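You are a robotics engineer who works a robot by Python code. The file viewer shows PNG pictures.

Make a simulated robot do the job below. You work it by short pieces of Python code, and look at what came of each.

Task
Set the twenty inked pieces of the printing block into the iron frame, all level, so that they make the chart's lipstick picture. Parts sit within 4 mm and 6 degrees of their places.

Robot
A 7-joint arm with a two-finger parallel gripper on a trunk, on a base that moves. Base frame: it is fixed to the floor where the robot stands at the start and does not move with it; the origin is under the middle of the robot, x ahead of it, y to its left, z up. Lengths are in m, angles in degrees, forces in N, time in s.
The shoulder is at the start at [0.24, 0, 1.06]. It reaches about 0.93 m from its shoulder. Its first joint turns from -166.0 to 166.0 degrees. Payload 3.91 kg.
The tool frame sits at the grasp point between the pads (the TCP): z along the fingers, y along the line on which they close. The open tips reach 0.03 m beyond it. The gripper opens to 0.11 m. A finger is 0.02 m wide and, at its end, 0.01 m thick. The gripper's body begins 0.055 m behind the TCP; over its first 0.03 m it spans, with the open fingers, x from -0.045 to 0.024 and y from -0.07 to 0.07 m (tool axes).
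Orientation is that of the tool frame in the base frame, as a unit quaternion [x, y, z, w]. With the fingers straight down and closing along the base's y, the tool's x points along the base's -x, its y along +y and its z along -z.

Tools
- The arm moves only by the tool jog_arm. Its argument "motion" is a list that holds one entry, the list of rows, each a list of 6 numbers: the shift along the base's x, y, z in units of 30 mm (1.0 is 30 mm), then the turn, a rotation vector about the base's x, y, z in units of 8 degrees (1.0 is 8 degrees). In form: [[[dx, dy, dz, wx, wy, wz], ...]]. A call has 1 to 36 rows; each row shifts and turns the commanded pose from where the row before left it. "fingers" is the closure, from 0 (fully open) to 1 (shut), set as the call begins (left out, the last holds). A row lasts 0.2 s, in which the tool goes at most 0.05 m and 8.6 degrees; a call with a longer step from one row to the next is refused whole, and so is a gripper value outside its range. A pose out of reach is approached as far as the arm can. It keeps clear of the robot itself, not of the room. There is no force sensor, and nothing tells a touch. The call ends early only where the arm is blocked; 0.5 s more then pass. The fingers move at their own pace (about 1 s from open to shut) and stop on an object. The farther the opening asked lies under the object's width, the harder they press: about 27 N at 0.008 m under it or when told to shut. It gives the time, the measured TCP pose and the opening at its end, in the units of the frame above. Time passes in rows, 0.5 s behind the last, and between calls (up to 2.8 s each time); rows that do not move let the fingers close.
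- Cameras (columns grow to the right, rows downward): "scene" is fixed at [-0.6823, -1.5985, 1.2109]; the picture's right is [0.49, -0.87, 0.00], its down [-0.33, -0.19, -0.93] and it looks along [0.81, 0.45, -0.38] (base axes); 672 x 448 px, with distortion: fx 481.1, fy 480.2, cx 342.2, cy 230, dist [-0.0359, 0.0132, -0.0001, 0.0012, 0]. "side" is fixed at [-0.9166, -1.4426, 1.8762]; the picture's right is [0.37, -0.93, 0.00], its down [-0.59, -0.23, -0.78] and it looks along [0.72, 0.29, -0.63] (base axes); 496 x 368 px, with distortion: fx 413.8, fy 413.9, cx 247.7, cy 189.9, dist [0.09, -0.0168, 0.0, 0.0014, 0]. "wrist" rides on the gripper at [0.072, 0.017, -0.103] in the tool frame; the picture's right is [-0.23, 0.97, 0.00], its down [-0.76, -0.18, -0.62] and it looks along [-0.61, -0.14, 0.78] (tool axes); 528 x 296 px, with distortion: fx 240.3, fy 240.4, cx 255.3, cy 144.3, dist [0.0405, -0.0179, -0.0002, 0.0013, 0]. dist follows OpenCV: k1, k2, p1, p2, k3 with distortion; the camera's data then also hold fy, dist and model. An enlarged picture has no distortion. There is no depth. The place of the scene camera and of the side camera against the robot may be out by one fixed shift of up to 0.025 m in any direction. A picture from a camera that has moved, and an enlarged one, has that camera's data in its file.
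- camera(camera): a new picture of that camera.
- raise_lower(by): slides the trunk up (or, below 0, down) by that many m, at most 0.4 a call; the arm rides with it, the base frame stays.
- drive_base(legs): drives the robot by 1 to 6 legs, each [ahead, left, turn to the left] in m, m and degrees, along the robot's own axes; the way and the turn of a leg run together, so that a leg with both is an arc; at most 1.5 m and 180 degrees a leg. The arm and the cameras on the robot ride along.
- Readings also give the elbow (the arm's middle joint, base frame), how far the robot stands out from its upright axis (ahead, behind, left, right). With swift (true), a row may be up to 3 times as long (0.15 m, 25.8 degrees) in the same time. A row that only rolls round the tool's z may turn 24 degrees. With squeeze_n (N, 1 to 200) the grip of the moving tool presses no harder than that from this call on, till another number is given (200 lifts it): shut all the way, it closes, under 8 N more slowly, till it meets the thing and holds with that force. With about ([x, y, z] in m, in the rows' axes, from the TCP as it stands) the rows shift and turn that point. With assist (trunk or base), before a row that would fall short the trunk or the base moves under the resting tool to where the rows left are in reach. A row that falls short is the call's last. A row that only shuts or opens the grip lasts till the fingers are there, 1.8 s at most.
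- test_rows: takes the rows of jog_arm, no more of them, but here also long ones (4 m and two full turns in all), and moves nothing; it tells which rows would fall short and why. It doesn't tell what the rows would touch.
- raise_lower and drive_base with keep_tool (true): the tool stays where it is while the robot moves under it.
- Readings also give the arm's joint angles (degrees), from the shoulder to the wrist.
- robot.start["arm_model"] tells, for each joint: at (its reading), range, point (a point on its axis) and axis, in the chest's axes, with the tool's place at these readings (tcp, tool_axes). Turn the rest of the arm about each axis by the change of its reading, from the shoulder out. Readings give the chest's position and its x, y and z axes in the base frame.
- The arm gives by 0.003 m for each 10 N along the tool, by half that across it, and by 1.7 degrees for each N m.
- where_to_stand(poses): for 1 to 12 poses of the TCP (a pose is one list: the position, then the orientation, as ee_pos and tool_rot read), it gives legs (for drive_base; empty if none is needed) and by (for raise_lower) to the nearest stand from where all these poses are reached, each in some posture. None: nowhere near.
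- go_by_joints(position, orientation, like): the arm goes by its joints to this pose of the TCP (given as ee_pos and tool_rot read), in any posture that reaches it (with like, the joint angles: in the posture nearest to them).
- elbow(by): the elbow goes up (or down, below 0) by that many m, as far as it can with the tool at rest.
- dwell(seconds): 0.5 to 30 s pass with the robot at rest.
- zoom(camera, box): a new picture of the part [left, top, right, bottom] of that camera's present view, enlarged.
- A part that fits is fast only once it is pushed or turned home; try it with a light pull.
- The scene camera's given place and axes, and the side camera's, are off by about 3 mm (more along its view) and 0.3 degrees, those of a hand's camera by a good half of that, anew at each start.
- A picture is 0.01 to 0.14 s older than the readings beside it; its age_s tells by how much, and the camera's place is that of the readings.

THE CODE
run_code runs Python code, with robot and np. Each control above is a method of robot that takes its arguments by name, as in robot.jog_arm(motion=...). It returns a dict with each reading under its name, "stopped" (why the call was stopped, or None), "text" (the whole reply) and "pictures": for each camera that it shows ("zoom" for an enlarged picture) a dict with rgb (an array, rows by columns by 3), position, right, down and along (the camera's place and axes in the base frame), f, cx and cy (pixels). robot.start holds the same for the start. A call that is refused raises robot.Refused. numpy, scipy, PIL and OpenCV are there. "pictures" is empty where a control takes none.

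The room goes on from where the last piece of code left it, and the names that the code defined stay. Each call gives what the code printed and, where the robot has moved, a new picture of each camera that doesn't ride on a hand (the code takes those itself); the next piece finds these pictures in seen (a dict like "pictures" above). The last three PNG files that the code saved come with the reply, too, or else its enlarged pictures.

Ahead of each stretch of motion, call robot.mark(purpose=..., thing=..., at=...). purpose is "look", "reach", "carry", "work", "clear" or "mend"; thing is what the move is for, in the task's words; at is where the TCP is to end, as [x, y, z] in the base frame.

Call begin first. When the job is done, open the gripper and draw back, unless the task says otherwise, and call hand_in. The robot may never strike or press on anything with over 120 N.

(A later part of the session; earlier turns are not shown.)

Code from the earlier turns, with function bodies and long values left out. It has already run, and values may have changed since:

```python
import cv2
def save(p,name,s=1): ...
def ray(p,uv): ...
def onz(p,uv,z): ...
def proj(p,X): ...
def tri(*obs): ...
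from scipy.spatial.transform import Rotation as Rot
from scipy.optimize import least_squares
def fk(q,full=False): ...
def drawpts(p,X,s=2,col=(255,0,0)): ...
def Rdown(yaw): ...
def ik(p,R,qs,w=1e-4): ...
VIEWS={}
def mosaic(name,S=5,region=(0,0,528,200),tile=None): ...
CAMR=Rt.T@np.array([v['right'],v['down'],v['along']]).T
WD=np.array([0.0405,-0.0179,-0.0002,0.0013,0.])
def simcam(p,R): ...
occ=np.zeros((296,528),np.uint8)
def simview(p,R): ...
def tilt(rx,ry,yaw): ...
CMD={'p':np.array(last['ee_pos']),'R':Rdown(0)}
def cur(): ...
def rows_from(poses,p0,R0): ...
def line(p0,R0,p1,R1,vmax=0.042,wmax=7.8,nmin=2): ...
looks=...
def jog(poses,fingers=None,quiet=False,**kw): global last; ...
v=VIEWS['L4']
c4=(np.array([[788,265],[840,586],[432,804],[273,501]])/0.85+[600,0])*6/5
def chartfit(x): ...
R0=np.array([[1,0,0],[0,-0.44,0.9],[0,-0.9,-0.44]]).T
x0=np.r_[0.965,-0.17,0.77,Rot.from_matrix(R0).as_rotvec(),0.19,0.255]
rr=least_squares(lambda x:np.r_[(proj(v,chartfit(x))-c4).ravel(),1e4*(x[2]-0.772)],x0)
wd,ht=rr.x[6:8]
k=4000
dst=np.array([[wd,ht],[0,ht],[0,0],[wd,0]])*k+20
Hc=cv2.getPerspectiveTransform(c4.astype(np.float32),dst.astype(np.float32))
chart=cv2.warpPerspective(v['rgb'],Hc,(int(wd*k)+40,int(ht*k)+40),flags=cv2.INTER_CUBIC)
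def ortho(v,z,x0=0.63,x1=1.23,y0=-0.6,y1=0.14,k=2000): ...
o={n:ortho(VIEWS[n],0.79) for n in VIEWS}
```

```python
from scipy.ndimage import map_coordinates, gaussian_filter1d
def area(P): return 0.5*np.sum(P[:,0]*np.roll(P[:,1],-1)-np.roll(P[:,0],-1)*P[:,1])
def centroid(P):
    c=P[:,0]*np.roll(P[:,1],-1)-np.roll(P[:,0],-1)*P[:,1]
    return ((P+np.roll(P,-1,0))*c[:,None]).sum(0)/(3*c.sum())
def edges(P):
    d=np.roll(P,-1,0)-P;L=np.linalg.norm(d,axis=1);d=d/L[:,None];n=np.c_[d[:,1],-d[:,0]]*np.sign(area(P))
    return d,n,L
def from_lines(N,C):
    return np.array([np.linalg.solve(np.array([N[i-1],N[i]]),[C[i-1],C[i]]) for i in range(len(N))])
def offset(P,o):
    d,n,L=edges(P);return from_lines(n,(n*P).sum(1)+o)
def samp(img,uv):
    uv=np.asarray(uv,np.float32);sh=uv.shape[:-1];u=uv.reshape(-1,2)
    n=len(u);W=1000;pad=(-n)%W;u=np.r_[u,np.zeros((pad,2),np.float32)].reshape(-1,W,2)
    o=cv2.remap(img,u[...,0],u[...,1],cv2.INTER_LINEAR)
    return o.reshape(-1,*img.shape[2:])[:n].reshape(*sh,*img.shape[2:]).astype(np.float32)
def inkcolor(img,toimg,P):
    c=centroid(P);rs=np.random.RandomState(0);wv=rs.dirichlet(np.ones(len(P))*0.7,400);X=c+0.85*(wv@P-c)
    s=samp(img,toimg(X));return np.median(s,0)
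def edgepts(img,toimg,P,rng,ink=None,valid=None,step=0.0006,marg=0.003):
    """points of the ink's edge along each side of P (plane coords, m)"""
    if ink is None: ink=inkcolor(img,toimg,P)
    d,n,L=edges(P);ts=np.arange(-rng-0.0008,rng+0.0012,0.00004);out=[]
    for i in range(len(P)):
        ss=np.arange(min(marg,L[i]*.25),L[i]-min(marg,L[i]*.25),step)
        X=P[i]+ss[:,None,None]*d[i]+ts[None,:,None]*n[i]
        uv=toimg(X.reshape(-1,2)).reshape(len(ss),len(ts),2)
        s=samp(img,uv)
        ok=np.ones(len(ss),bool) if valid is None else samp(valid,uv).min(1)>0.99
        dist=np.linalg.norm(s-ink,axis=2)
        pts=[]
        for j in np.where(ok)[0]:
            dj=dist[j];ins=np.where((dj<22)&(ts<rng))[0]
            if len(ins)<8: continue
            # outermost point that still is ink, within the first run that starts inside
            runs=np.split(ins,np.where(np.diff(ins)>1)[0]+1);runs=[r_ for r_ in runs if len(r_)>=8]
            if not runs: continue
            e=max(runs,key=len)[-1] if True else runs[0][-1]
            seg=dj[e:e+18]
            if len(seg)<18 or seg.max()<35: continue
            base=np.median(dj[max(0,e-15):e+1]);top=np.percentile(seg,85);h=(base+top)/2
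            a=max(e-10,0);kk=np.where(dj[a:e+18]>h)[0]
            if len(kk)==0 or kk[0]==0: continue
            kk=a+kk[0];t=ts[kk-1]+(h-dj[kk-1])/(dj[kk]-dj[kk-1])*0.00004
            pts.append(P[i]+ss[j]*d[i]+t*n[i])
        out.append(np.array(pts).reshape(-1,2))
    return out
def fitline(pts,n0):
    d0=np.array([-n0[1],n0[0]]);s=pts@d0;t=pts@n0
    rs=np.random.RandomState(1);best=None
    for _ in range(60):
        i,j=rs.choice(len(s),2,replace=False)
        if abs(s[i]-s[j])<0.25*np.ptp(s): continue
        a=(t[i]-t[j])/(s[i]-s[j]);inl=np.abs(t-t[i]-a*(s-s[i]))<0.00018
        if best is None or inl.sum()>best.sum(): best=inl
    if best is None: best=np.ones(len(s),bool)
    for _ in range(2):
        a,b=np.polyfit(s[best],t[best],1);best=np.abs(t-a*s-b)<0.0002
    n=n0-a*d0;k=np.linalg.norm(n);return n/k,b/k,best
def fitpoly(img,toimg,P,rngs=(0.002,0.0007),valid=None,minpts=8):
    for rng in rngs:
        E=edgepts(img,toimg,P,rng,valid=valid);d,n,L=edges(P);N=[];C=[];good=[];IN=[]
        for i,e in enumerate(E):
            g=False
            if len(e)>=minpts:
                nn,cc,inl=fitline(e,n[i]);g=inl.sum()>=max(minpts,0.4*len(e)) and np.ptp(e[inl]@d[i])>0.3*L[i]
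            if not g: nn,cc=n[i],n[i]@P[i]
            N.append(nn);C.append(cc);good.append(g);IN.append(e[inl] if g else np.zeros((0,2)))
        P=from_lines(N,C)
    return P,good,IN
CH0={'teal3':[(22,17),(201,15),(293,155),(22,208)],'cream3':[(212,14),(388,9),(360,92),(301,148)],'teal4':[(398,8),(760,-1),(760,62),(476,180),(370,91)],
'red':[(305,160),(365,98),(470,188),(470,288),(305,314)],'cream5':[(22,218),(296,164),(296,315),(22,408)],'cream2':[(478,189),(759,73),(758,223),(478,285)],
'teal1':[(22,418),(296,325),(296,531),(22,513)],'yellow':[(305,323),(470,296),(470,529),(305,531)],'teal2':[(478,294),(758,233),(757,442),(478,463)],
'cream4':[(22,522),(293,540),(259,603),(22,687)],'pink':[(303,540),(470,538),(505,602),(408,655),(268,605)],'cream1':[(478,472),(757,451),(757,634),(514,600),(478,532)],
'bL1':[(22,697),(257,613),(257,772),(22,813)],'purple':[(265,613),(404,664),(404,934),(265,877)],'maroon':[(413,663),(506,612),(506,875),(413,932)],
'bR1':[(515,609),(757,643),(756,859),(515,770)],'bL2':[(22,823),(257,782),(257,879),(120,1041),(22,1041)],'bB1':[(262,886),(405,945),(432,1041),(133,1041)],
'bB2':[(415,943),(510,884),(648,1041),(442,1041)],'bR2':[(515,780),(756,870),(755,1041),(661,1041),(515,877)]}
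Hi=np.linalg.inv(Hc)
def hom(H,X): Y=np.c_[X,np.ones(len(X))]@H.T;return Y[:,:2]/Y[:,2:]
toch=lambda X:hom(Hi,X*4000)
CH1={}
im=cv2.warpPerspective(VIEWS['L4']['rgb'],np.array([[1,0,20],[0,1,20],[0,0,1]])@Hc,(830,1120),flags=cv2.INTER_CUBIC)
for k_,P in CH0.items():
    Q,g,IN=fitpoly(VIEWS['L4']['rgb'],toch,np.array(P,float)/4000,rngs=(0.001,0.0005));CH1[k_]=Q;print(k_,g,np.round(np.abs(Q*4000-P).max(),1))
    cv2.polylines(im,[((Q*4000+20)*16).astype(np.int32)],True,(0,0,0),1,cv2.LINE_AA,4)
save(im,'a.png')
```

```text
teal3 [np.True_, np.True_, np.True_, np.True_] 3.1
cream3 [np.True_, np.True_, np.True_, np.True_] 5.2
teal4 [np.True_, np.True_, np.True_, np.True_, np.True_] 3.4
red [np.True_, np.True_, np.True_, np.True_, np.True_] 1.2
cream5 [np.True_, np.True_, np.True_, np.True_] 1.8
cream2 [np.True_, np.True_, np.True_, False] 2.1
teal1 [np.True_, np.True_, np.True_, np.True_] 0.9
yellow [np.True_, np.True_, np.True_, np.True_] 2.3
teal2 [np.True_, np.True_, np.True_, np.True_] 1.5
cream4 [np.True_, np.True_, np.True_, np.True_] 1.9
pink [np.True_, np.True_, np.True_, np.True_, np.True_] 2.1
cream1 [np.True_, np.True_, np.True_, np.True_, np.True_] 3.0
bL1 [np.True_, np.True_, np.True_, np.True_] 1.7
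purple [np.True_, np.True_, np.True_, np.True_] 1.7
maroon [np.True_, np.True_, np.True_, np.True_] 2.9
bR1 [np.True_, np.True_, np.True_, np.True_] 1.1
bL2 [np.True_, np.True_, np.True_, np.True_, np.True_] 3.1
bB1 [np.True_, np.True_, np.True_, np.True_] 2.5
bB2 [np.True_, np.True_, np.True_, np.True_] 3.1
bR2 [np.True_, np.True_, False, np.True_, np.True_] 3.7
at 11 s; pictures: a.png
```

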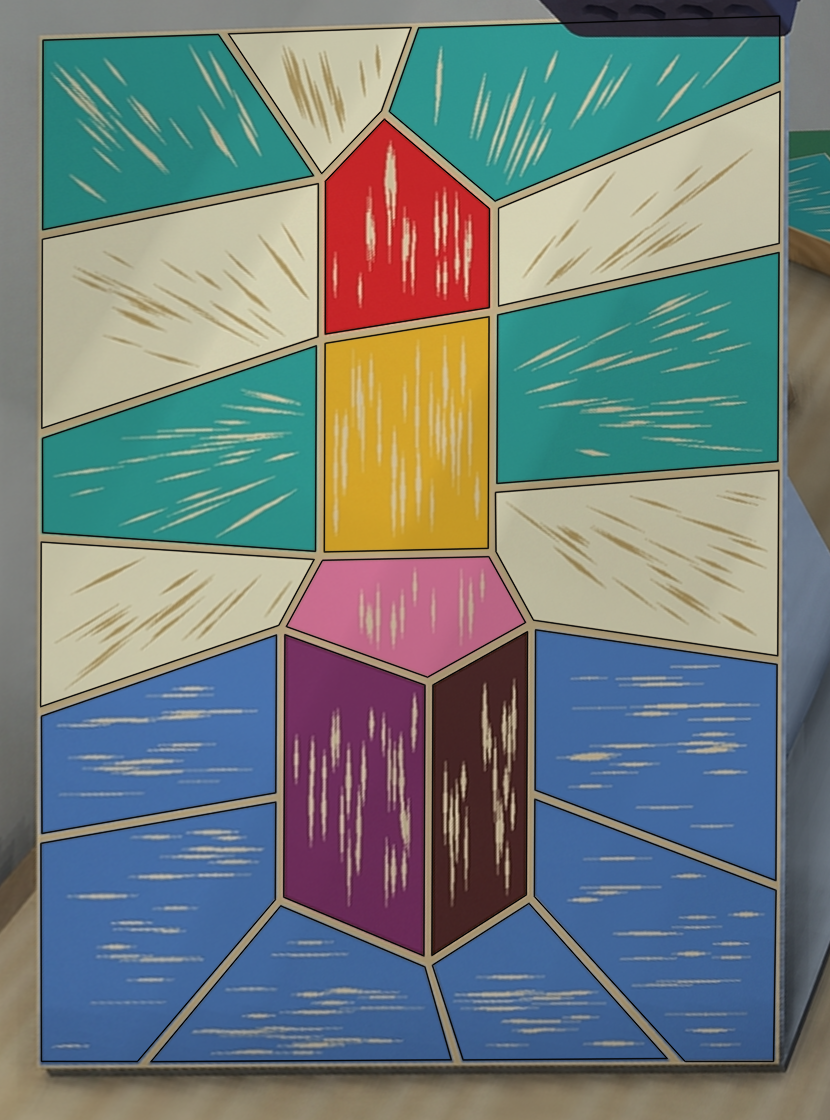

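```python
cor=np.array([CH1['teal3'][0],CH1['teal4'][1],CH1['bR2'][2],CH1['bL2'][4]])
# picture frame: a to the right, b up, origin centre; provisional size
W0,H0=0.183,0.255
H2=cv2.getPerspectiveTransform((cor*1000).astype(np.float32),(np.array([[-W0,H0],[W0,H0],[W0,-H0],[-W0,-H0]])*500).astype(np.float32))
CH={k:hom(H2,P*1000)/1000 for k,P in CH1.items()}
for k in CH:
    if area(CH[k])<0: CH[k]=CH[k][::-1].copy()
obs0={'red':[(127,211),(185,160),(203,176),(232,228),(221,268),(152,260)],
'yellow':[(105,392),(219,372),(234,457),(129,474)],'purple':[(93,587),(223,552),(214,632),(86,664)],'cream1':[(168,735),(198,735),(198,880),(107,874),(133,752)],
'blue3':[(355,185),(473,287),(370,304),(335,227)],'cream3':[(336,424),(429,410),(421,446),(395,488)],'cream2':[(306,607),(444,648),(422,692),(271,674)],'blue2':[(375,797),(463,883),(401,972),(328,865)],
'pink':[(1078,200),(1116,243),(1107,321),(1071,313),(1050,227)],'blue6':[(1068,416),(1151,409),(1156,459),(1086,540),(1035,546)],'cream5':[(1058,581),(1131,604),(1130,755),(1038,725)],'teal1':[(1058,780),(1107,783),(1137,931),(1033,922)],
'teal4':[(1329,209),(1403,215),(1414,257),(1262,367),(1247,343)],'teal3':[(1319,405),(1400,445),(1286,537),(1240,457)],'blue5':[(1283,590),(1381,665),(1346,698),(1237,705),(1200,668)],'teal2':[(1237,784),(1374,834),(1321,925),(1194,855)]}
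obsW={k:np.array([(1.23-r_/2000,0.14-c_/2000) for c_,r_ in P]) for k,P in obs0.items() if k!='red'}
obsW['blue4']=onz(VIEWS['L2'],np.array([(376,122),(428,87),(508,180),(469,202)])/0.7,0.79)[:,:2]
obsW['maroon']=onz(VIEWS['L2'],np.array([(218,76),(314,178),(310,220),(213,121)])/0.7,0.79)[:,:2]
obsW['blue1']=onz(VIEWS['L2'],np.array([(1186,125),(1287,83),(1228,176),(1184,176)])/0.7,0.79)[:,:2]
obsW['cream4']=onz(VIEWS['L4'],(np.array([(906,652),(908,626),(993,581),(1026,646)])/0.85+[600,0])*1.2,0.79)[:,:2]
obsW['red']=onz(VIEWS['L0'],np.array([(1071,715),(1090,696),(1143,695),(1145,712),(1081,743)])+[1000,0],0.79)[:,:2]
def rigid(A,B,scale=False):
    a,b=A.mean(0),B.mean(0);za=(A-a)@[1,1j];zb=(B-b)@[1,1j];s=(zb*za.conj()).sum()/(abs(za)**2).sum()
    th=np.angle(s);k=abs(s) if scale else 1;R=rot2(th)*k
    return th,b-R@a,np.sqrt((((A-a)@R.T+b-B)**2).sum(1).mean()),abs(s)
def rot2(t): return np.array([[np.cos(t),-np.sin(t)],[np.sin(t),np.cos(t)]])
PC={}
for k,P in obsW.items():
    if area(P)<0:P=P[::-1]
    res=[]
    for c,Q in CH.items():
        if len(Q)!=len(P) or (c[0]=='b')!=(k[:4]=='blue') or (c[0]!='b' and c[:3]!=k[:3]):continue
        for s in range(len(P)):
            th,t,e,sc=rigid(Q,np.roll(P,s,0));res.append((e,c,s,th,sc))
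    res.sort();print(k,[(round(e*1e3,1),c,round(np.degrees(th)),round(sc,3)) for e,c,s,th,sc in res[:3]])
    PC[res[0][1]]=np.roll(P,res[0][2],0)
print(len(PC))
```

```text
yellow [(np.float64(1.2), 'yellow', 9, np.float64(1.032)), (np.float64(2.8), 'yellow', -171, np.float64(1.029)), (np.float64(9.7), 'yellow', -81, np.float64(0.992))]
purple [(np.float64(1.0), 'purple', 15, np.float64(1.017)), (np.float64(1.3), 'purple', -165, np.float64(1.017)), (np.float64(23.6), 'purple', -75, np.float64(0.826))]
cream1 [(np.float64(1.1), 'cream1', 177, np.float64(1.027)), (np.float64(26.0), 'cream1', -107, np.float64(0.781)), (np.float64(26.2), 'cream1', -28, np.float64(0.779))]
blue3 [(np.float64(1.4), 'bB1', 48, np.float64(1.035)), (np.float64(9.2), 'bL1', -154, np.float64(0.982)), (np.float64(11.6), 'bB2', -81, np.float64(1.242))]
cream3 [(np.float64(1.5), 'cream3', -80, np.float64(1.021)), (np.float64(11.4), 'cream3', 20, np.float64(0.901)), (np.float64(13.1), 'cream3', -179, np.float64(0.861))]
cream2 [(np.float64(1.1), 'cream2', 62, np.float64(1.028)), (np.float64(5.8), 'cream5', -115, np.float64(0.955)), (np.float64(6.1), 'cream4', -108, np.float64(1.101))]
blue2 [(np.float64(1.1), 'bR1', -125, np.float64(1.027)), (np.float64(6.7), 'bR1', 55, np.float64(1.013)), (np.float64(11.0), 'bL1', -145, np.float64(1.086))]
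pink [(np.float64(1.3), 'pink', 14, np.float64(1.046)), (np.float64(10.2), 'pink', 164, np.float64(0.968)), (np.float64(10.6), 'pink', -136, np.float64(0.962))]
blue6 [(np.float64(1.7), 'bR2', 7, np.float64(1.022)), (np.float64(7.1), 'bL2', -93, np.float64(0.975)), (np.float64(14.3), 'bL2', 119, np.float64(0.922))]
cream5 [(np.float64(1.3), 'cream5', -18, np.float64(1.03)), (np.float64(5.0), 'cream5', 162, np.float64(1.023)), (np.float64(6.6), 'cream2', 160, np.float64(1.089))]
teal1 [(np.float64(1.6), 'teal1', 175, np.float64(1.04)), (np.float64(6.2), 'teal2', 174, np.float64(0.985)), (np.float64(10.2), 'teal2', -6, np.float64(0.966))]
teal4 [(np.float64(2.5), 'teal4', 126, np.float64(1.05)), (np.float64(26.4), 'teal4', -81, np.float64(0.882)), (np.float64(26.4), 'teal4', -27, np.float64(0.882))]
teal3 [(np.float64(2.0), 'teal3', -60, np.float64(1.044)), (np.float64(9.8), 'teal2', 124, np.float64(0.882)), (np.float64(10.5), 'teal2', -54, np.float64(0.877))]
blue5 [(np.float64(1.2), 'bL2', -136, np.float64(1.029)), (np.float64(6.9), 'bR2', -37, np.float64(1.045)), (np.float64(15.1), 'bR2', 112, np.float64(0.979))]
teal2 [(np.float64(1.7), 'teal2', -121, np.float64(1.037)), (np.float64(5.4), 'teal2', 59, np.float64(1.029)), (np.float64(6.6), 'teal1', -121, np.float64(1.073))]
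blue4 [(np.float64(1.3), 'bL1', -158, np.float64(1.034)), (np.float64(5.1), 'bL1', 22, np.float64(1.024)), (np.float64(9.8), 'bR1', -137, np.float64(0.911))]
maroon [(np.float64(0.9), 'maroon', 119, np.float64(1.023)), (np.float64(1.4), 'maroon', -61, np.float64(1.023)), (np.float64(32.0), 'maroon', 29, np.float64(0.62))]
blue1 [(np.float64(1.7), 'bB2', 160, np.float64(1.06)), (np.float64(9.3), 'bB1', -72, np.float64(0.827)), (np.float64(12.5), 'bR1', -170, np.float64(0.738))]
cream4 [(np.float64(1.1), 'cream4', -70, np.float64(1.025)), (np.float64(5.1), 'cream2', 100, np.float64(0.943)), (np.float64(8.2), 'cream5', -77, np.float64(0.878))]
red [(np.float64(1.5), 'red', 118, np.float64(1.026)), (np.float64(8.5), 'red', -99, np.float64(0.978)), (np.float64(8.8), 'red', -25, np.float64(0.974))]
20
at 11 s; pictures: none, as the robot has not moved
```

```python
def validmask(v,openmask=True):
    H,W=v['rgb'].shape[:2]
    m=(v['rgb'].sum(2)>0).astype(np.uint8)
    if openmask:
        u,vv=np.meshgrid(np.arange(W),np.arange(H));x=(u-v['cx'])/v['f'];y=(vv-v['cy'])/v['f'];r2=x*x+y*y;g=1+WD[0]*r2+WD[1]*r2*r2
        o=cv2.remap(cv2.dilate(occ,np.ones((3,3),np.uint8)),(x*g*240.3+255.3).astype(np.float32),(y*g*240.4+144.3).astype(np.float32),cv2.INTER_NEAREST)
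        m&=(o==0)
    return cv2.erode(m,np.ones((5,5),np.uint8)).astype(np.float32)
def planemap(v,z): return lambda X:proj(v,np.c_[X,np.full(len(X),z)])
OBS={}
def observe(vn,k,P,z,rngs=(0.0035,0.0015,0.0006),view=None,minfrac=0.45):
    v=view or VIEWS[vn]
    if 'valid' not in v: v['valid']=validmask(v)
    f=planemap(v,z);c=centroid(P);wv=np.random.RandomState(0).dirichlet(np.ones(len(P))*0.7,200)
    if (np.c_[P,np.full(len(P),z)]-v['position']).dot(v['along']).min()<0.03: return None
    X=c+0.85*(wv@P-c);ok=samp(v['valid'],f(X))>0.99
    if ok.mean()<minfrac: return None
    ink=np.median(samp(v['rgb'],f(X))[ok],0)
    for rng in rngs:
        E=edgepts(v['rgb'],f,P,rng,ink=ink,valid=v['valid']);d,n,L=edges(P);N=[];C=[];IN=[]
        for i,e in enumerate(E):
            g=False
            if len(e)>=8:
                nn,cc,inl=fitline(e,n[i]);g=inl.sum()>=max(8,0.45*len(e)) and np.ptp(e[inl]@d[i])>0.3*L[i] and nn@n[i]>0.993
            if not g: nn,cc=n[i],n[i]@P[i]
            N.append(nn);C.append(cc);IN.append(e[inl] if g else np.zeros((0,2)))
        P=from_lines(N,C)
    # two points per found edge, in pixels
    segs={}
    for i,e in enumerate(IN):
        if len(e):
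            dd=np.array([-N[i][1],N[i][0]]);s=e@dd;a,b=np.percentile(s,[8,92]);segs[i]=f(np.array([N[i]*C[i]+dd*a,N[i]*C[i]+dd*b]))
    return P,segs
for vn in VIEWS:
    out=[]
    for k,P in PC.items():
        o_=observe(vn,k,offset(P,-0.0005),0.79)
        if o_ and o_[1]: OBS[vn,k]=o_[1];out.append(f'{k}:{len(o_[1])}/{len(P)}')
    print(vn,out)
```

```text
L0 ['cream3:4/4', 'cream2:4/4', 'bR1:2/4', 'cream5:4/4', 'bL2:4/5', 'teal2:4/4', 'maroon:4/4', 'red:5/5']
L1 ['yellow:4/4', 'purple:4/4', 'cream1:3/5', 'cream2:4/4', 'bR1:4/4', 'pink:4/5', 'bR2:5/5', 'cream5:4/4', 'teal1:4/4', 'teal4:5/5', 'teal3:4/4', 'bL2:5/5', 'teal2:4/4']
L2 ['cream2:4/4', 'bR1:3/4', 'bR2:5/5', 'teal1:3/4', 'bL2:3/5', 'teal2:4/4', 'bL1:4/4', 'maroon:4/4', 'bB2:4/4']
L3 ['yellow:4/4', 'purple:3/4', 'cream1:5/5', 'bB1:4/4', 'cream3:4/4', 'cream2:4/4', 'bR1:4/4', 'bR2:5/5', 'cream5:4/4', 'teal1:4/4', 'teal4:3/5', 'teal3:3/4', 'bL2:5/5', 'bL1:3/4', 'bB2:3/4', 'red:3/5']
L4 ['yellow:4/4', 'purple:2/4', 'bB1:4/4', 'cream3:4/4', 'bR2:4/5', 'cream5:4/4', 'teal4:2/5', 'teal3:3/4', 'bL2:4/5', 'cream4:4/4']
at 11 s; pictures: none, as the robot has not moved
```

```python
def camR(v):
    M=np.array([v['right'],v['down'],v['along']]).T;return Rot.from_matrix(M).as_matrix()
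for n,v in VIEWS.items():
    Rt=Rot.from_quat(v['rot']).as_matrix()
    print(n,Rt.T@(v['position']-v['ee']),Rot.from_matrix(Rt.T@camR(v)@CAMR.T).as_rotvec(degrees=True), (camR(v)@CAMR.T).T@(v['position']-v['ee']))
def withpose(v,p,R,fs=1.0):
    u=dict(v);u.update(position=p,right=R[:,0],down=R[:,1],along=R[:,2],f=v['f']*fs);return u
names=list(PC);vns=list(VIEWS)
offs=np.cumsum([0]+[2*len(PC[k]) for k in names])
def unpack(x):
    he=x[:6];z=x[6];fs=1+x[7];pv=x[8:8+6*len(vns)].reshape(-1,6);b=8+6*len(vns)
    return he,z,fs,pv,{k:x[b+offs[i]:b+offs[i+1]].reshape(-1,2) for i,k in enumerate(names)}
def corrected(v,he,pv=np.zeros(6),fs=1.0):
    R=camR(v);return withpose(v,v['position']+R@he[:3]+pv[:3],Rot.from_rotvec(pv[3:]).as_matrix()@R@Rot.from_rotvec(he[3:]).as_matrix(),fs)
def lineres(v,P,z,segs):
    uv=proj(v,np.c_[P,np.full(len(P),z)]);r=[]
    for i,s in segs.items():
        a,b=uv[i],uv[(i+1)%len(P)];d=(b-a)/np.linalg.norm(b-a);r+=list((s-a)@[d[1],-d[0]]*np.sign(area(uv)))
    return np.array(r)*961/v['f']
def res(x):
    he,z,fs,pv,PP=unpack(x);cams={n:corrected(VIEWS[n],he,pv[i],fs) for i,n in enumerate(vns)}
    r=[lineres(cams[vn],PP[k],z,s)/0.25 for (vn,k),s in OBS.items()]
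    r+=[he[:3]/0.0015,he[3:]/np.radians(0.2),[x[7]/0.001],(pv[:,:3]/0.0006).ravel(),(pv[:,3:]/np.radians(0.1)).ravel()]
    r+=[((PP[k]-PC[k])/0.02).ravel() for k in names]
    return np.concatenate(r)
x0=np.r_[np.zeros(6),0.79,0,np.zeros(6*len(vns)),np.concatenate([PC[k].ravel() for k in names])]
rr=least_squares(res,x0,x_scale=0.001,loss='soft_l1',f_scale=2.0)
he,ZT,fs,pv,PP=unpack(rr.x)
print('he mm',he[:3]*1e3,np.degrees(he[3:]),'z',ZT,'fs',fs);print(pv[:,:3]*1e3,np.degrees(pv[:,3:]));print('rms',np.sqrt(np.mean(rr.fun**2)),np.percentile(abs(rr.fun),[50,90,99]))
cov=np.linalg.inv(rr.jac.T@rr.jac);print(np.sqrt(np.diag(cov))[:8])
for k in names:
    th,t,e,sc=rigid(CH[k],PP[k],True);print(k,round(e*1e3,2),round(sc,4),round(np.degrees(th),1),centroid(PP[k]))
```

```text
L0 [ 0.0733  0.0161 -0.1045] [ 0. -0.  0.] [ 0.0733  0.0161 -0.1045]
L1 [ 0.0736  0.0162 -0.1028] [-0.2759 -0.0598 -0.0383] [ 0.0734  0.0168 -0.1028]
L2 [ 0.0724  0.0181 -0.1046] [-0.1974 -0.0703 -0.0481] [ 0.0723  0.0185 -0.1046]
L3 [ 0.0735  0.0161 -0.1034] [-0.1311 -0.1512  0.0536] [ 0.0732  0.0162 -0.1036]
L4 [ 0.0728  0.0145 -0.1026] [-0.1824 -0.1533  0.0132] [ 0.0725  0.0148 -0.1028]
he mm [ 0.0161  0.6214 -1.7169] [0.0766 0.0393 0.0251] z 0.7920885702037656 fs 1.000333717121665
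[[ 0.0475  0.4811 -0.5865]
 [-0.0369 -0.3812  0.7107]
 [ 0.1539 -0.7859 -0.0494]
 [ 0.106   0.2034  0.2604]
 [-0.1784  0.3395 -0.2985]] [[-0.0255 -0.0916 -0.0118]
 [ 0.0231 -0.0252 -0.0486]
 [-0.0524  0.0158  0.021 ]
 [ 0.0566  0.0963  0.0071]
 [ 0.0047  0.0442  0.016 ]]
rms 0.5736721877799659 [0.1803 0.8901 2.3983]
[0.0009 0.0013 0.0011 0.0009 0.001  0.0011 0.0011 0.0007]
yellow 0.19 1.012 9.9 [1.0163 0.0553]
purple 0.13 1.0061 15.2 [0.9239 0.0644]
cream1 0.19 1.0257 176.4 [0.8221 0.0615]
bB1 0.25 1.021 49.2 [ 1.0993 -0.0533]
cream3 0.23 1.0213 -81.2 [ 1.0068 -0.0536]
cream2 0.25 1.0307 62.3 [ 0.9009 -0.0362]
bR1 0.2 1.0122 -125.0 [ 0.788  -0.0555]
pink 0.39 1.0371 13.2 [ 1.099  -0.4021]
bR2 0.53 1.0095 6.8 [ 0.993  -0.4071]
cream5 0.23 1.0218 -17.9 [ 0.8952 -0.404 ]
teal1 0.29 1.0176 174.5 [ 0.7979 -0.4015]
teal4 0.31 1.0186 126.0 [ 1.0904 -0.5256]
teal3 0.17 1.0099 -59.6 [ 0.997  -0.5165]
bL2 0.38 1.0157 -136.1 [ 0.9001 -0.5037]
teal2 0.36 1.0193 -120.9 [ 0.8039 -0.5017]
bL1 0.33 1.0161 -157.5 [ 0.7109 -0.3931]
maroon 0.09 1.0076 118.3 [ 0.7066 -0.502 ]
bB2 0.31 1.0252 158.8 [0.7318 0.0724]
cream4 0.14 1.0186 -70.1 [ 1.1784 -0.0742]
red 0.56 0.9907 118.8 [1.1163 0.0497]
at 11 s; pictures: none, as the robot has not moved
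```

```python
def r2(x):
    o=[]
    for k in names:
        Q=offset(CH[k]*x[:2],x[2]);th,t,e,sc=rigid(Q,PP[k]);d,n,L=edges(PP[k]);Qt=Q@rot2(th).T+t
        o.append(((Qt-PP[k])*n).sum(1));o.append(((np.roll(Qt,-1,0)-PP[k])*n).sum(1))
    return np.concatenate(o)*1e3
r_=least_squares(r2,[1.02,1.01,0],x_scale=[.01,.01,.001]);print(r_.x,np.sqrt((r_.fun**2).mean()),W0*r_.x[0],H0*r_.x[1]);SC=r_.x
CAM={n:corrected(VIEWS[n],he,pv[i],fs) for i,n in enumerate(vns)}
def patch(v,c,z,half=0.02,k=8000,ang=0):
    n=int(2*half*k);g=(n/2-np.arange(n))/k;X,Y=np.meshgrid(g,g,indexing='ij');XY=np.c_[X.ravel(),Y.ravel()]@rot2(ang).T+c
    uv=proj(v,np.c_[XY,np.full(len(XY),z)]).reshape(n,n,2).astype(np.float32)
    return cv2.remap(v['rgb'],uv[...,0],uv[...,1],cv2.INTER_CUBIC)
def bright(a,g=2.2): return np.clip(a.astype(float)*g,0,255).astype(np.uint8)
save(bright(VIEWS['L2']['rgb'][50:700,750:1350]),'a.png',1.7)
save(bright(VIEWS['L4']['rgb'][40:420,1250:2000]),'b.png',1.7)
```

```text
[ 1.0243  1.0096 -0.0001] 0.2288780380421636 0.18745192190224264 0.25744814143047223
at 11 s; pictures: a.png, b.png
```

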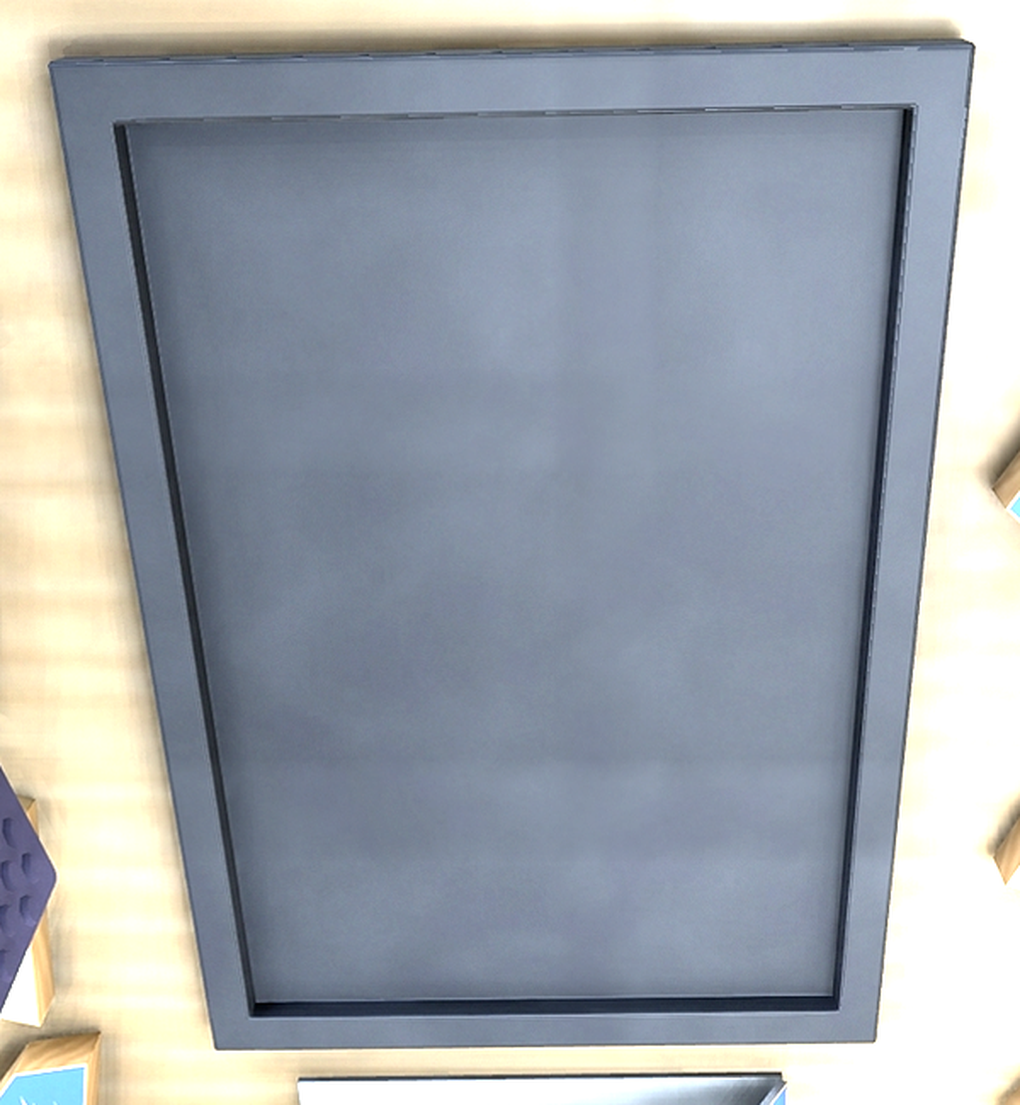

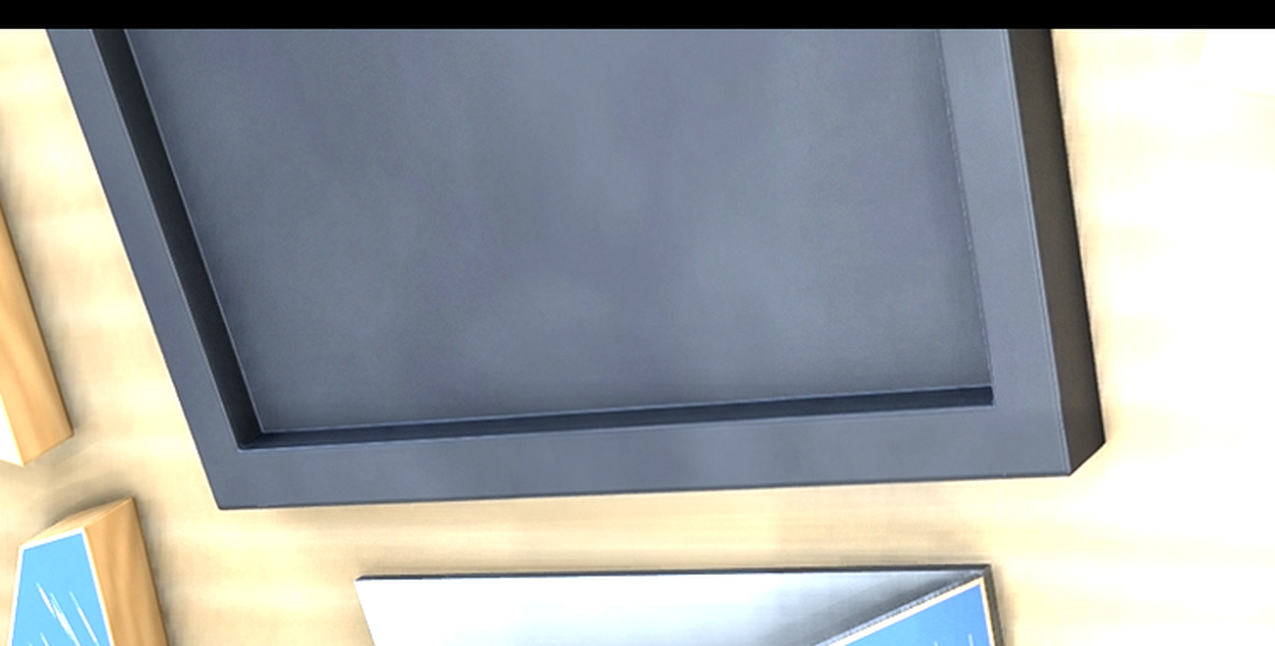

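```python
def a2(p): return (np.array(p,float)+0.5)/1.7-0.5+[750,50]
def b2(p): return (np.array(p,float)+0.5)/1.7-0.5+[1250,40]
# frame coords: a = along picture's right (-y), b = up (+x)
def FW(F,ab,z): 
    ab=np.atleast_2d(ab);return np.c_[ab@rot2(F[2]).T+F[:2],np.full(len(ab),z)]
pts=[('L2',a2((114,123)),(1,-1),'in','rim'),('L2',a2((916,105)),(-1,-1),'in','rim'),('L2',a2((251,1016)),(1,1),'in','rim'),('L2',a2((839,1009)),(-1,1),'in','rim'),
('L2',a2((49,63)),(1,-1),'out','rim'),('L2',a2((974,44)),(-1,-1),'out','rim'),('L2',a2((215,1049)),(1,1),'out','rim'),('L2',a2((876,1041)),(-1,1),'out','rim'),
('L2',a2((256,1002)),(1,1),'in','floor'),('L2',a2((834,995)),(-1,1),'in','floor'),
('L4',b2((238,449)),(1,1),'in','rim'),('L4',b2((994,404)),(-1,1),'in','rim'),('L4',b2((219,509)),(1,1),'out','rim'),('L4',b2((1069,475)),(-1,1),'out','rim'),('L4',b2((262,432)),(1,1),'in','floor'),('L4',b2((1105,442)),(-1,1),'out','board')]
def fpt(F,s,io,lv):
    h=F[3:5]+(F[5] if io=='out' else 0);return FW(F,h*s,{'rim':F[6],'floor':F[7],'board':F[8]}[lv])
F0=np.array([0.81,-0.22,np.radians(-92.7),0.096,0.131,0.012,0.785,0.775,0.772])
r_=least_squares(lambda F:np.concatenate([proj(CAM[vn],fpt(F,np.array(s),io,lv))[0]-uv for vn,uv,s,io,lv in pts]),F0,x_scale=0.001);F1=r_.x;print(F1,np.degrees(F1[2]),r_.fun)
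# profile based refinement
def profile(v,A,B,half=8,n=120,frac=0.08):
    X=A+(B-A)*np.linspace(frac,1-frac,n)[:,None]
    if ((X-v['position'])@v['along']).min()<0.02: X=X[(X-v['position'])@v['along']>0.05]
    if len(X)<10: return None
    uv=proj(v,X);d=uv[-1]-uv[0];d/=np.linalg.norm(d);nn=np.array([d[1],-d[0]]);ts=np.arange(-half,half+.01,0.25)
    U=uv[:,None]+ts[None,:,None]*nn;ok=samp(v['valid'],U).min(1)>0.99
    if ok.sum()<15: return None
    return ts,samp(v['rgb'],U[ok]).mean(2),uv[ok],nn
import matplotlib;matplotlib.use('Agg');import matplotlib.pyplot as plt
for n in CAM: CAM[n]['valid']=VIEWS[n]['valid']
sides={'right':((1,-1),(1,1)),'top':((1,1),(-1,1)),'left':((-1,1),(-1,-1)),'bottom':((-1,-1),(1,-1))}
fig,ax=plt.subplots(5,4,figsize=(18,12))
for i,vn in enumerate(vns):
    for j,(sn,(s0,s1)) in enumerate(sides.items()):
        A,B=fpt(F1,np.array(s0),'in','rim')[0],fpt(F1,np.array(s1),'in','rim')[0];pr=profile(CAM[vn],A,B,half=14,n=200)
        if pr is None: continue
        ts,s,uv,nn=pr;m=len(s)//2;ax[i,j].plot(ts,s[:m].mean(0));ax[i,j].plot(ts,s[m:].mean(0));ax[i,j].set_title(vn+' '+sn);ax[i,j].grid()
plt.tight_layout();plt.savefig('a.png',dpi=80)
```

```text
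[ 0.8165 -0.2202 -1.6114  0.0955  0.1305  0.013   0.7872  0.7784  0.7728] -92.3266099626321 [-0.1184 -0.2592 -1.2818  1.0224 -0.3785  0.6391 -0.2433  0.8882  0.3292 -0.4657  0.4571 -0.3743  0.6411  0.4555 -0.2721  0.9446 -0.5887 -0.1192  0.6618
  0.1334  0.1131 -0.2845  0.2642  0.0193 -0.6252 -0.7133  0.5208 -0.773   0.4985  0.4492 -0.198  -0.2148]
Traceback (most recent call last):
  File "code20", line 24, in <module>
    import matplotlib;matplotlib.use('Agg');import matplotlib.pyplot as plt
    ^^^^^^^^^^^^^^^^^
ModuleNotFoundError: No module named 'matplotlib'
at 11 s; pictures: none, as the robot has not moved
```

```python
def plot(curves,title='',W=440,H=220,xt=1):
    im=np.full((H,W,3),255,np.uint8);xs=np.concatenate([c[0] for c in curves]);ys=np.concatenate([c[1] for c in curves])
    fx=lambda x:(x-xs.min())/np.ptp(xs)*(W-20)+10;fy=lambda y:H-20-(y-ys.min())/(np.ptp(ys)+1e-9)*(H-40)
    for t in np.arange(np.ceil(xs.min()/xt)*xt,xs.max()+1e-9,xt):
        cv2.line(im,(int(fx(t)),15),(int(fx(t)),H-15),(120,120,120) if abs(t)<1e-9 else (220,220,220));cv2.putText(im,f'{t:g}',(int(fx(t))-8,H-3),0,0.35,(0,0,0))
    for c,col in zip(curves,[(200,0,0),(0,140,0),(0,0,220),(0,0,0),(200,120,0)]*5):
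        cv2.polylines(im,[(np.c_[fx(c[0]),fy(c[1])]*16).astype(np.int32)],False,col,1,cv2.LINE_AA,4)
    cv2.putText(im,title,(10,12),0,0.45,(0,0,0));return im
def grid(ims,n):
    ims=ims+[np.zeros_like(ims[0])]*((-len(ims))%n);return np.vstack([np.hstack(ims[i:i+n]) for i in range(0,len(ims),n)])
def planeprof(v,A,B,nrm,z,ts,n=150,frac=0.06):
    X=A+(B-A)*np.linspace(frac,1-frac,n)[:,None];U=X[:,None]+ts[None,:,None]*nrm
    U3=np.c_[U.reshape(-1,2),np.full(n*len(ts),z)];uv=proj(v,U3).reshape(n,len(ts),2)
    ok=(samp(v['valid'],uv).min(1)>0.99)&(((U3-v['position'])@v['along']).reshape(n,-1).min(1)>0.03)
    return samp(v['rgb'],uv)[ok] if ok.sum()>=15 else None
sides={'right':((1,-1),(1,1),(1,0)),'top':((1,1),(-1,1),(0,1)),'left':((-1,1),(-1,-1),(-1,0)),'bottom':((-1,-1),(1,-1),(0,-1))}
ims=[];ts=np.arange(-0.008,0.017,0.0001)
for vn in vns:
    for sn,(s0,s1,nn) in sides.items():
        A,B=fpt(F1,np.array(s0),'in','rim')[0,:2],fpt(F1,np.array(s1),'in','rim')[0,:2];s=planeprof(CAM[vn],A,B,rot2(F1[2])@nn,F1[6],ts)
        if s is None: ims.append(np.zeros((220,440,3),np.uint8));continue
        s=np.minimum(s.mean(2),85);m=len(s)//2;ims.append(plot([(ts*1e3,s[:m].mean(0)),(ts*1e3,s[m:].mean(0))],vn+' '+sn))
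save(grid(ims,4),'a.png')
ims=[];ts=np.arange(-0.0015,0.0035,0.00005)
for vn,k in [('L4','yellow'),('L4','bB1'),('L4','purple'),('L1','teal1'),('L2','maroon')]:
    P=PP[k];d,n,L=edges(P)
    for i in range(4):
        s=planeprof(CAM[vn],P[i],P[(i+1)%len(P)],n[i],ZT,ts,frac=0.15)
        ims.append(np.zeros((220,440,3),np.uint8) if s is None else plot([(ts*1e3,s[...,c].mean(0)) for c in range(3)],f'{vn} {k} {i}',xt=0.5))
save(grid(ims,4),'b.png')
```

```text
at 11 s; pictures: a.png, b.png
```

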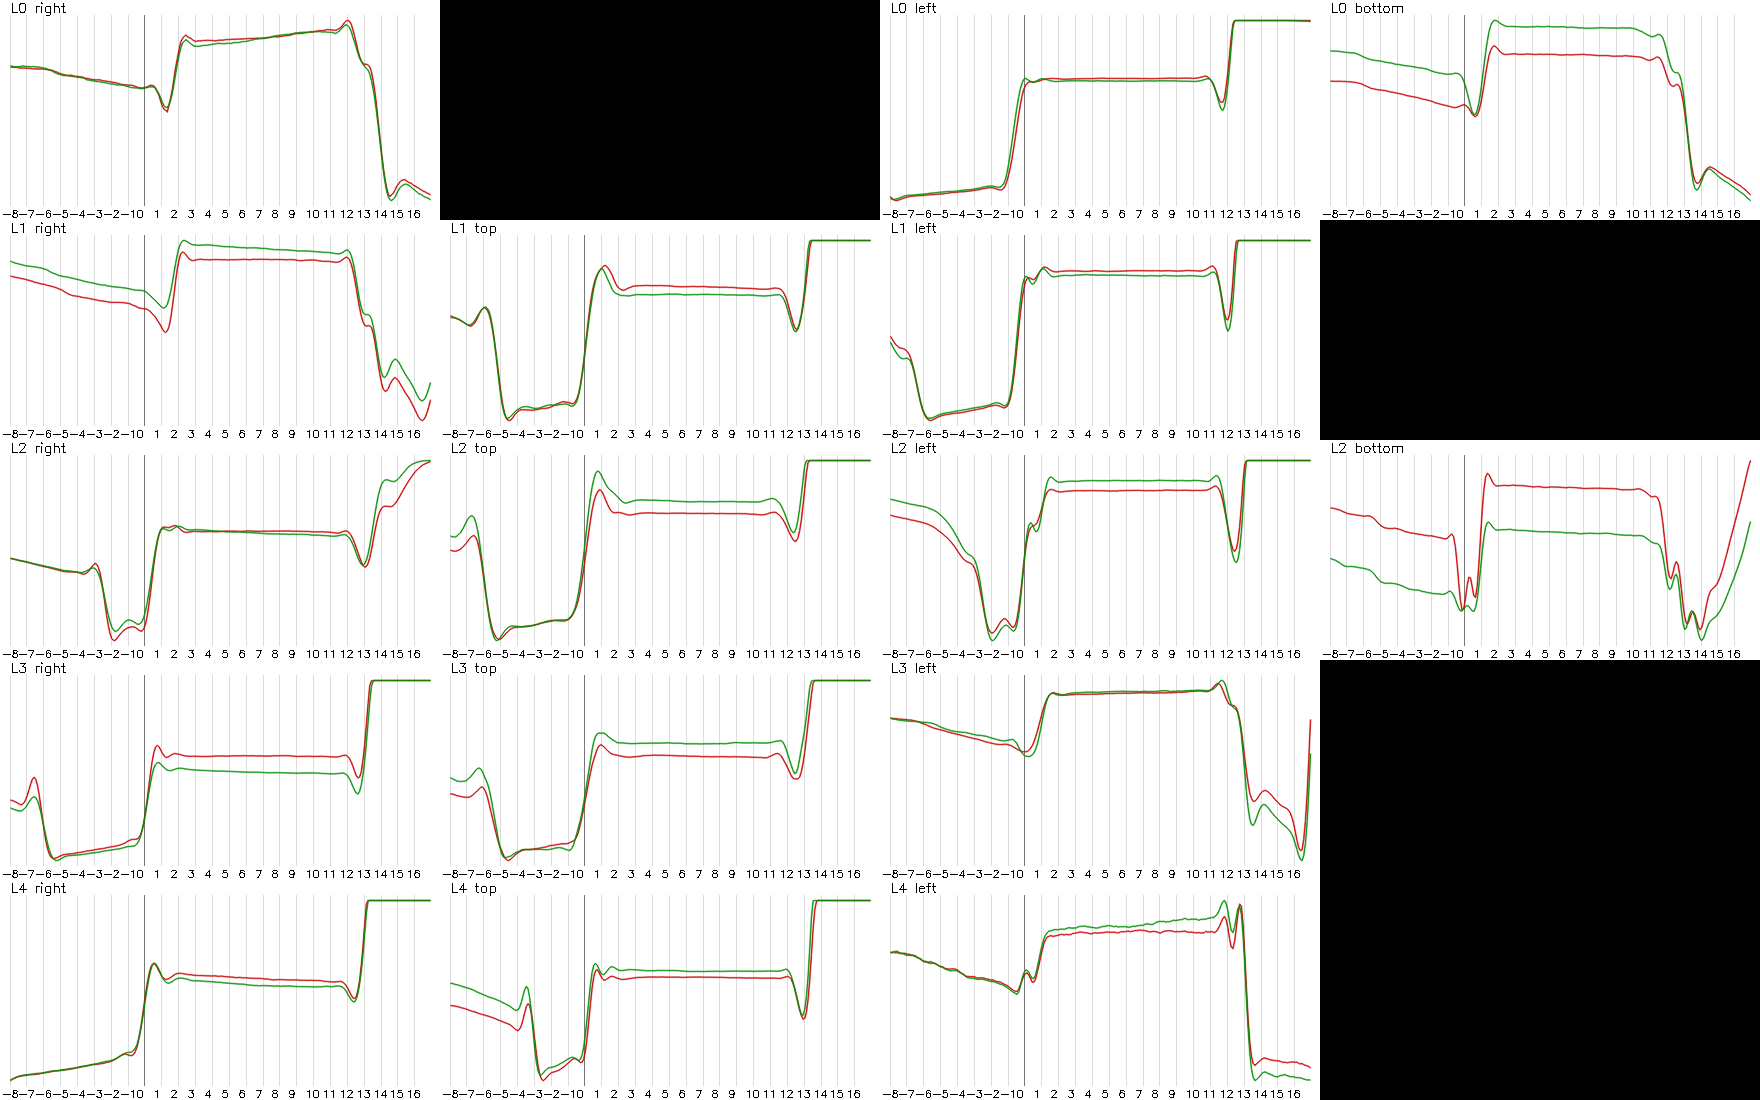

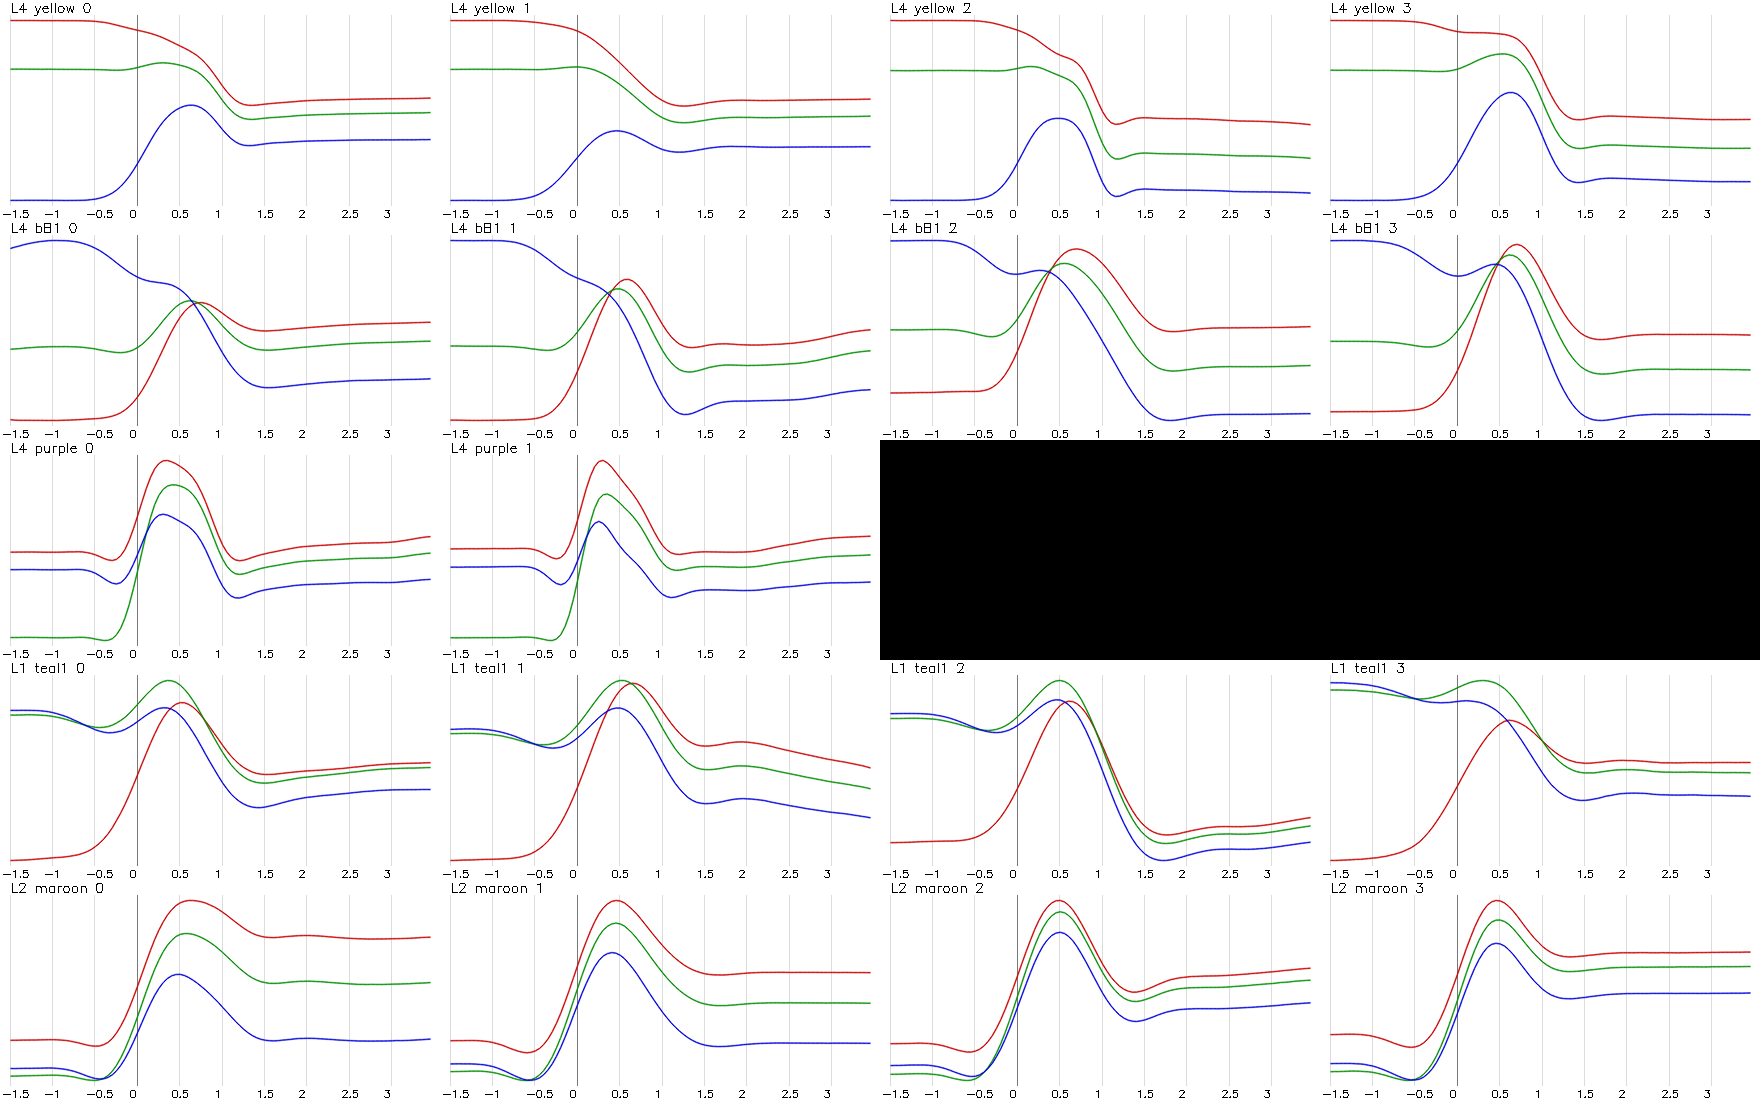

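```python
INK={k:offset(CH[k]*SC[:2],SC[2]) for k in names}
gaps=[]
for a in names:
    da,na,La=edges(INK[a])
    for b in names:
        if a>=b: continue
        db,nb,Lb=edges(INK[b])
        for i in range(len(da)):
            for j in range(len(db)):
                if na[i]@nb[j]<-0.999:
                    sa=sorted([INK[a][i]@da[i],INK[a][(i+1)%len(da)]@da[i]]);sb=sorted([INK[b][j]@da[i],INK[b][(j+1)%len(db)]@da[i]])
                    lo,hi=max(sa[0],sb[0]),min(sa[1],sb[1])
                    if hi-lo<0.005: continue
                    m=INK[a][i]+da[i]*((lo+hi)/2-INK[a][i]@da[i]);g=(m-INK[b][j])@nb[j]
                    if 0<g<0.006: gaps.append((a,b,round(g*1e3,2),round((hi-lo)*1e3)))
print(gaps,np.mean([g[2] for g in gaps]))
def wire(v,P,zt,zb,s=4,pad=25):
    T=proj(v,np.c_[P,np.full(len(P),zt)]);B=proj(v,np.c_[P,np.full(len(P),zb)]);A=np.r_[T,B]
    x0,y0=np.floor(A.min(0)-pad).astype(int);x1,y1=np.ceil(A.max(0)+pad).astype(int);x0=max(x0,0);y0=max(y0,0)
    im=cv2.resize(v['rgb'][y0:y1,x0:x1],None,fx=s,fy=s,interpolation=cv2.INTER_CUBIC)
    for u in A: cv2.circle(im,tuple((((u-[x0,y0])+0.5)*s*16).astype(int)),24,(255,0,0),-1,cv2.LINE_AA,4)
    return im
def fitbox(im,W,H):
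    o=np.zeros((H,W,3),np.uint8);s=min(W/im.shape[1],H/im.shape[0]);i=cv2.resize(im,None,fx=s,fy=s,interpolation=cv2.INTER_AREA)[:H,:W];o[:i.shape[0],:i.shape[1]]=i;return o
save(grid([fitbox(wire(CAM['L4'],offset(PP[k],0.0009),ZT,ZT-0.02),750,600) for k in ['yellow','cream3','bB1','cream4']],2),'a.png')
p=robot.zoom(camera='scene',box=[228,140,298,180])['pictures']['zoom'];save(p,'b.png',2)
```

```text
[('cream1', 'yellow', np.float64(2.0), 14), ('cream1', 'pink', np.float64(2.21), 19), ('cream1', 'teal2', np.float64(2.31), 71), ('bB1', 'purple', np.float64(2.5), 39), ('bB1', 'bL2', np.float64(2.49), 51), ('bB1', 'bB2', np.float64(2.51), 24), ('cream3', 'teal4', np.float64(2.02), 21), ('cream3', 'teal3', np.float64(2.2), 42), ('cream3', 'red', np.float64(2.14), 20), ('cream2', 'teal4', np.float64(2.26), 75), ('cream2', 'teal2', np.float64(2.27), 71), ('cream2', 'red', np.float64(2.43), 24), ('bR1', 'cream1', np.float64(2.33), 61), ('bR1', 'bR2', np.float64(2.33), 64), ('bR1', 'maroon', np.float64(2.2), 39), ('pink', 'yellow', np.float64(2.19), 42), ('pink', 'purple', np.float64(2.18), 38), ('bR2', 'maroon', np.float64(2.17), 24), ('cream5', 'teal1', np.float64(2.37), 73), ('cream5', 'teal3', np.float64(2.39), 71), ('cream5', 'red', np.float64(1.98), 37), ('teal1', 'yellow', np.float64(2.37), 51), ('bL2', 'purple', np.float64(2.29), 24), ('teal2', 'yellow', np.float64(2.29), 41), ('bL1', 'purple', np.float64(2.3), 39), ('bL1', 'bL2', np.float64(2.49), 61), ('bL1', 'cream4', np.float64(2.35), 63), ('maroon', 'purple', np.float64(2.18), 67), ('maroon', 'pink', np.float64(2.42), 27), ('bB2', 'bR2', np.float64(2.6), 52), ('bB2', 'maroon', np.float64(2.27), 28), ('cream4', 'pink', np.float64(2.04), 18), ('cream4', 'teal1', np.float64(2.33), 71), ('red', 'yellow', np.float64(2.39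), 42), ('red', 'teal4', np.float64(2.4), 35)] 2.2914285714285714
at 11 s; pictures: a.png, b.png
```

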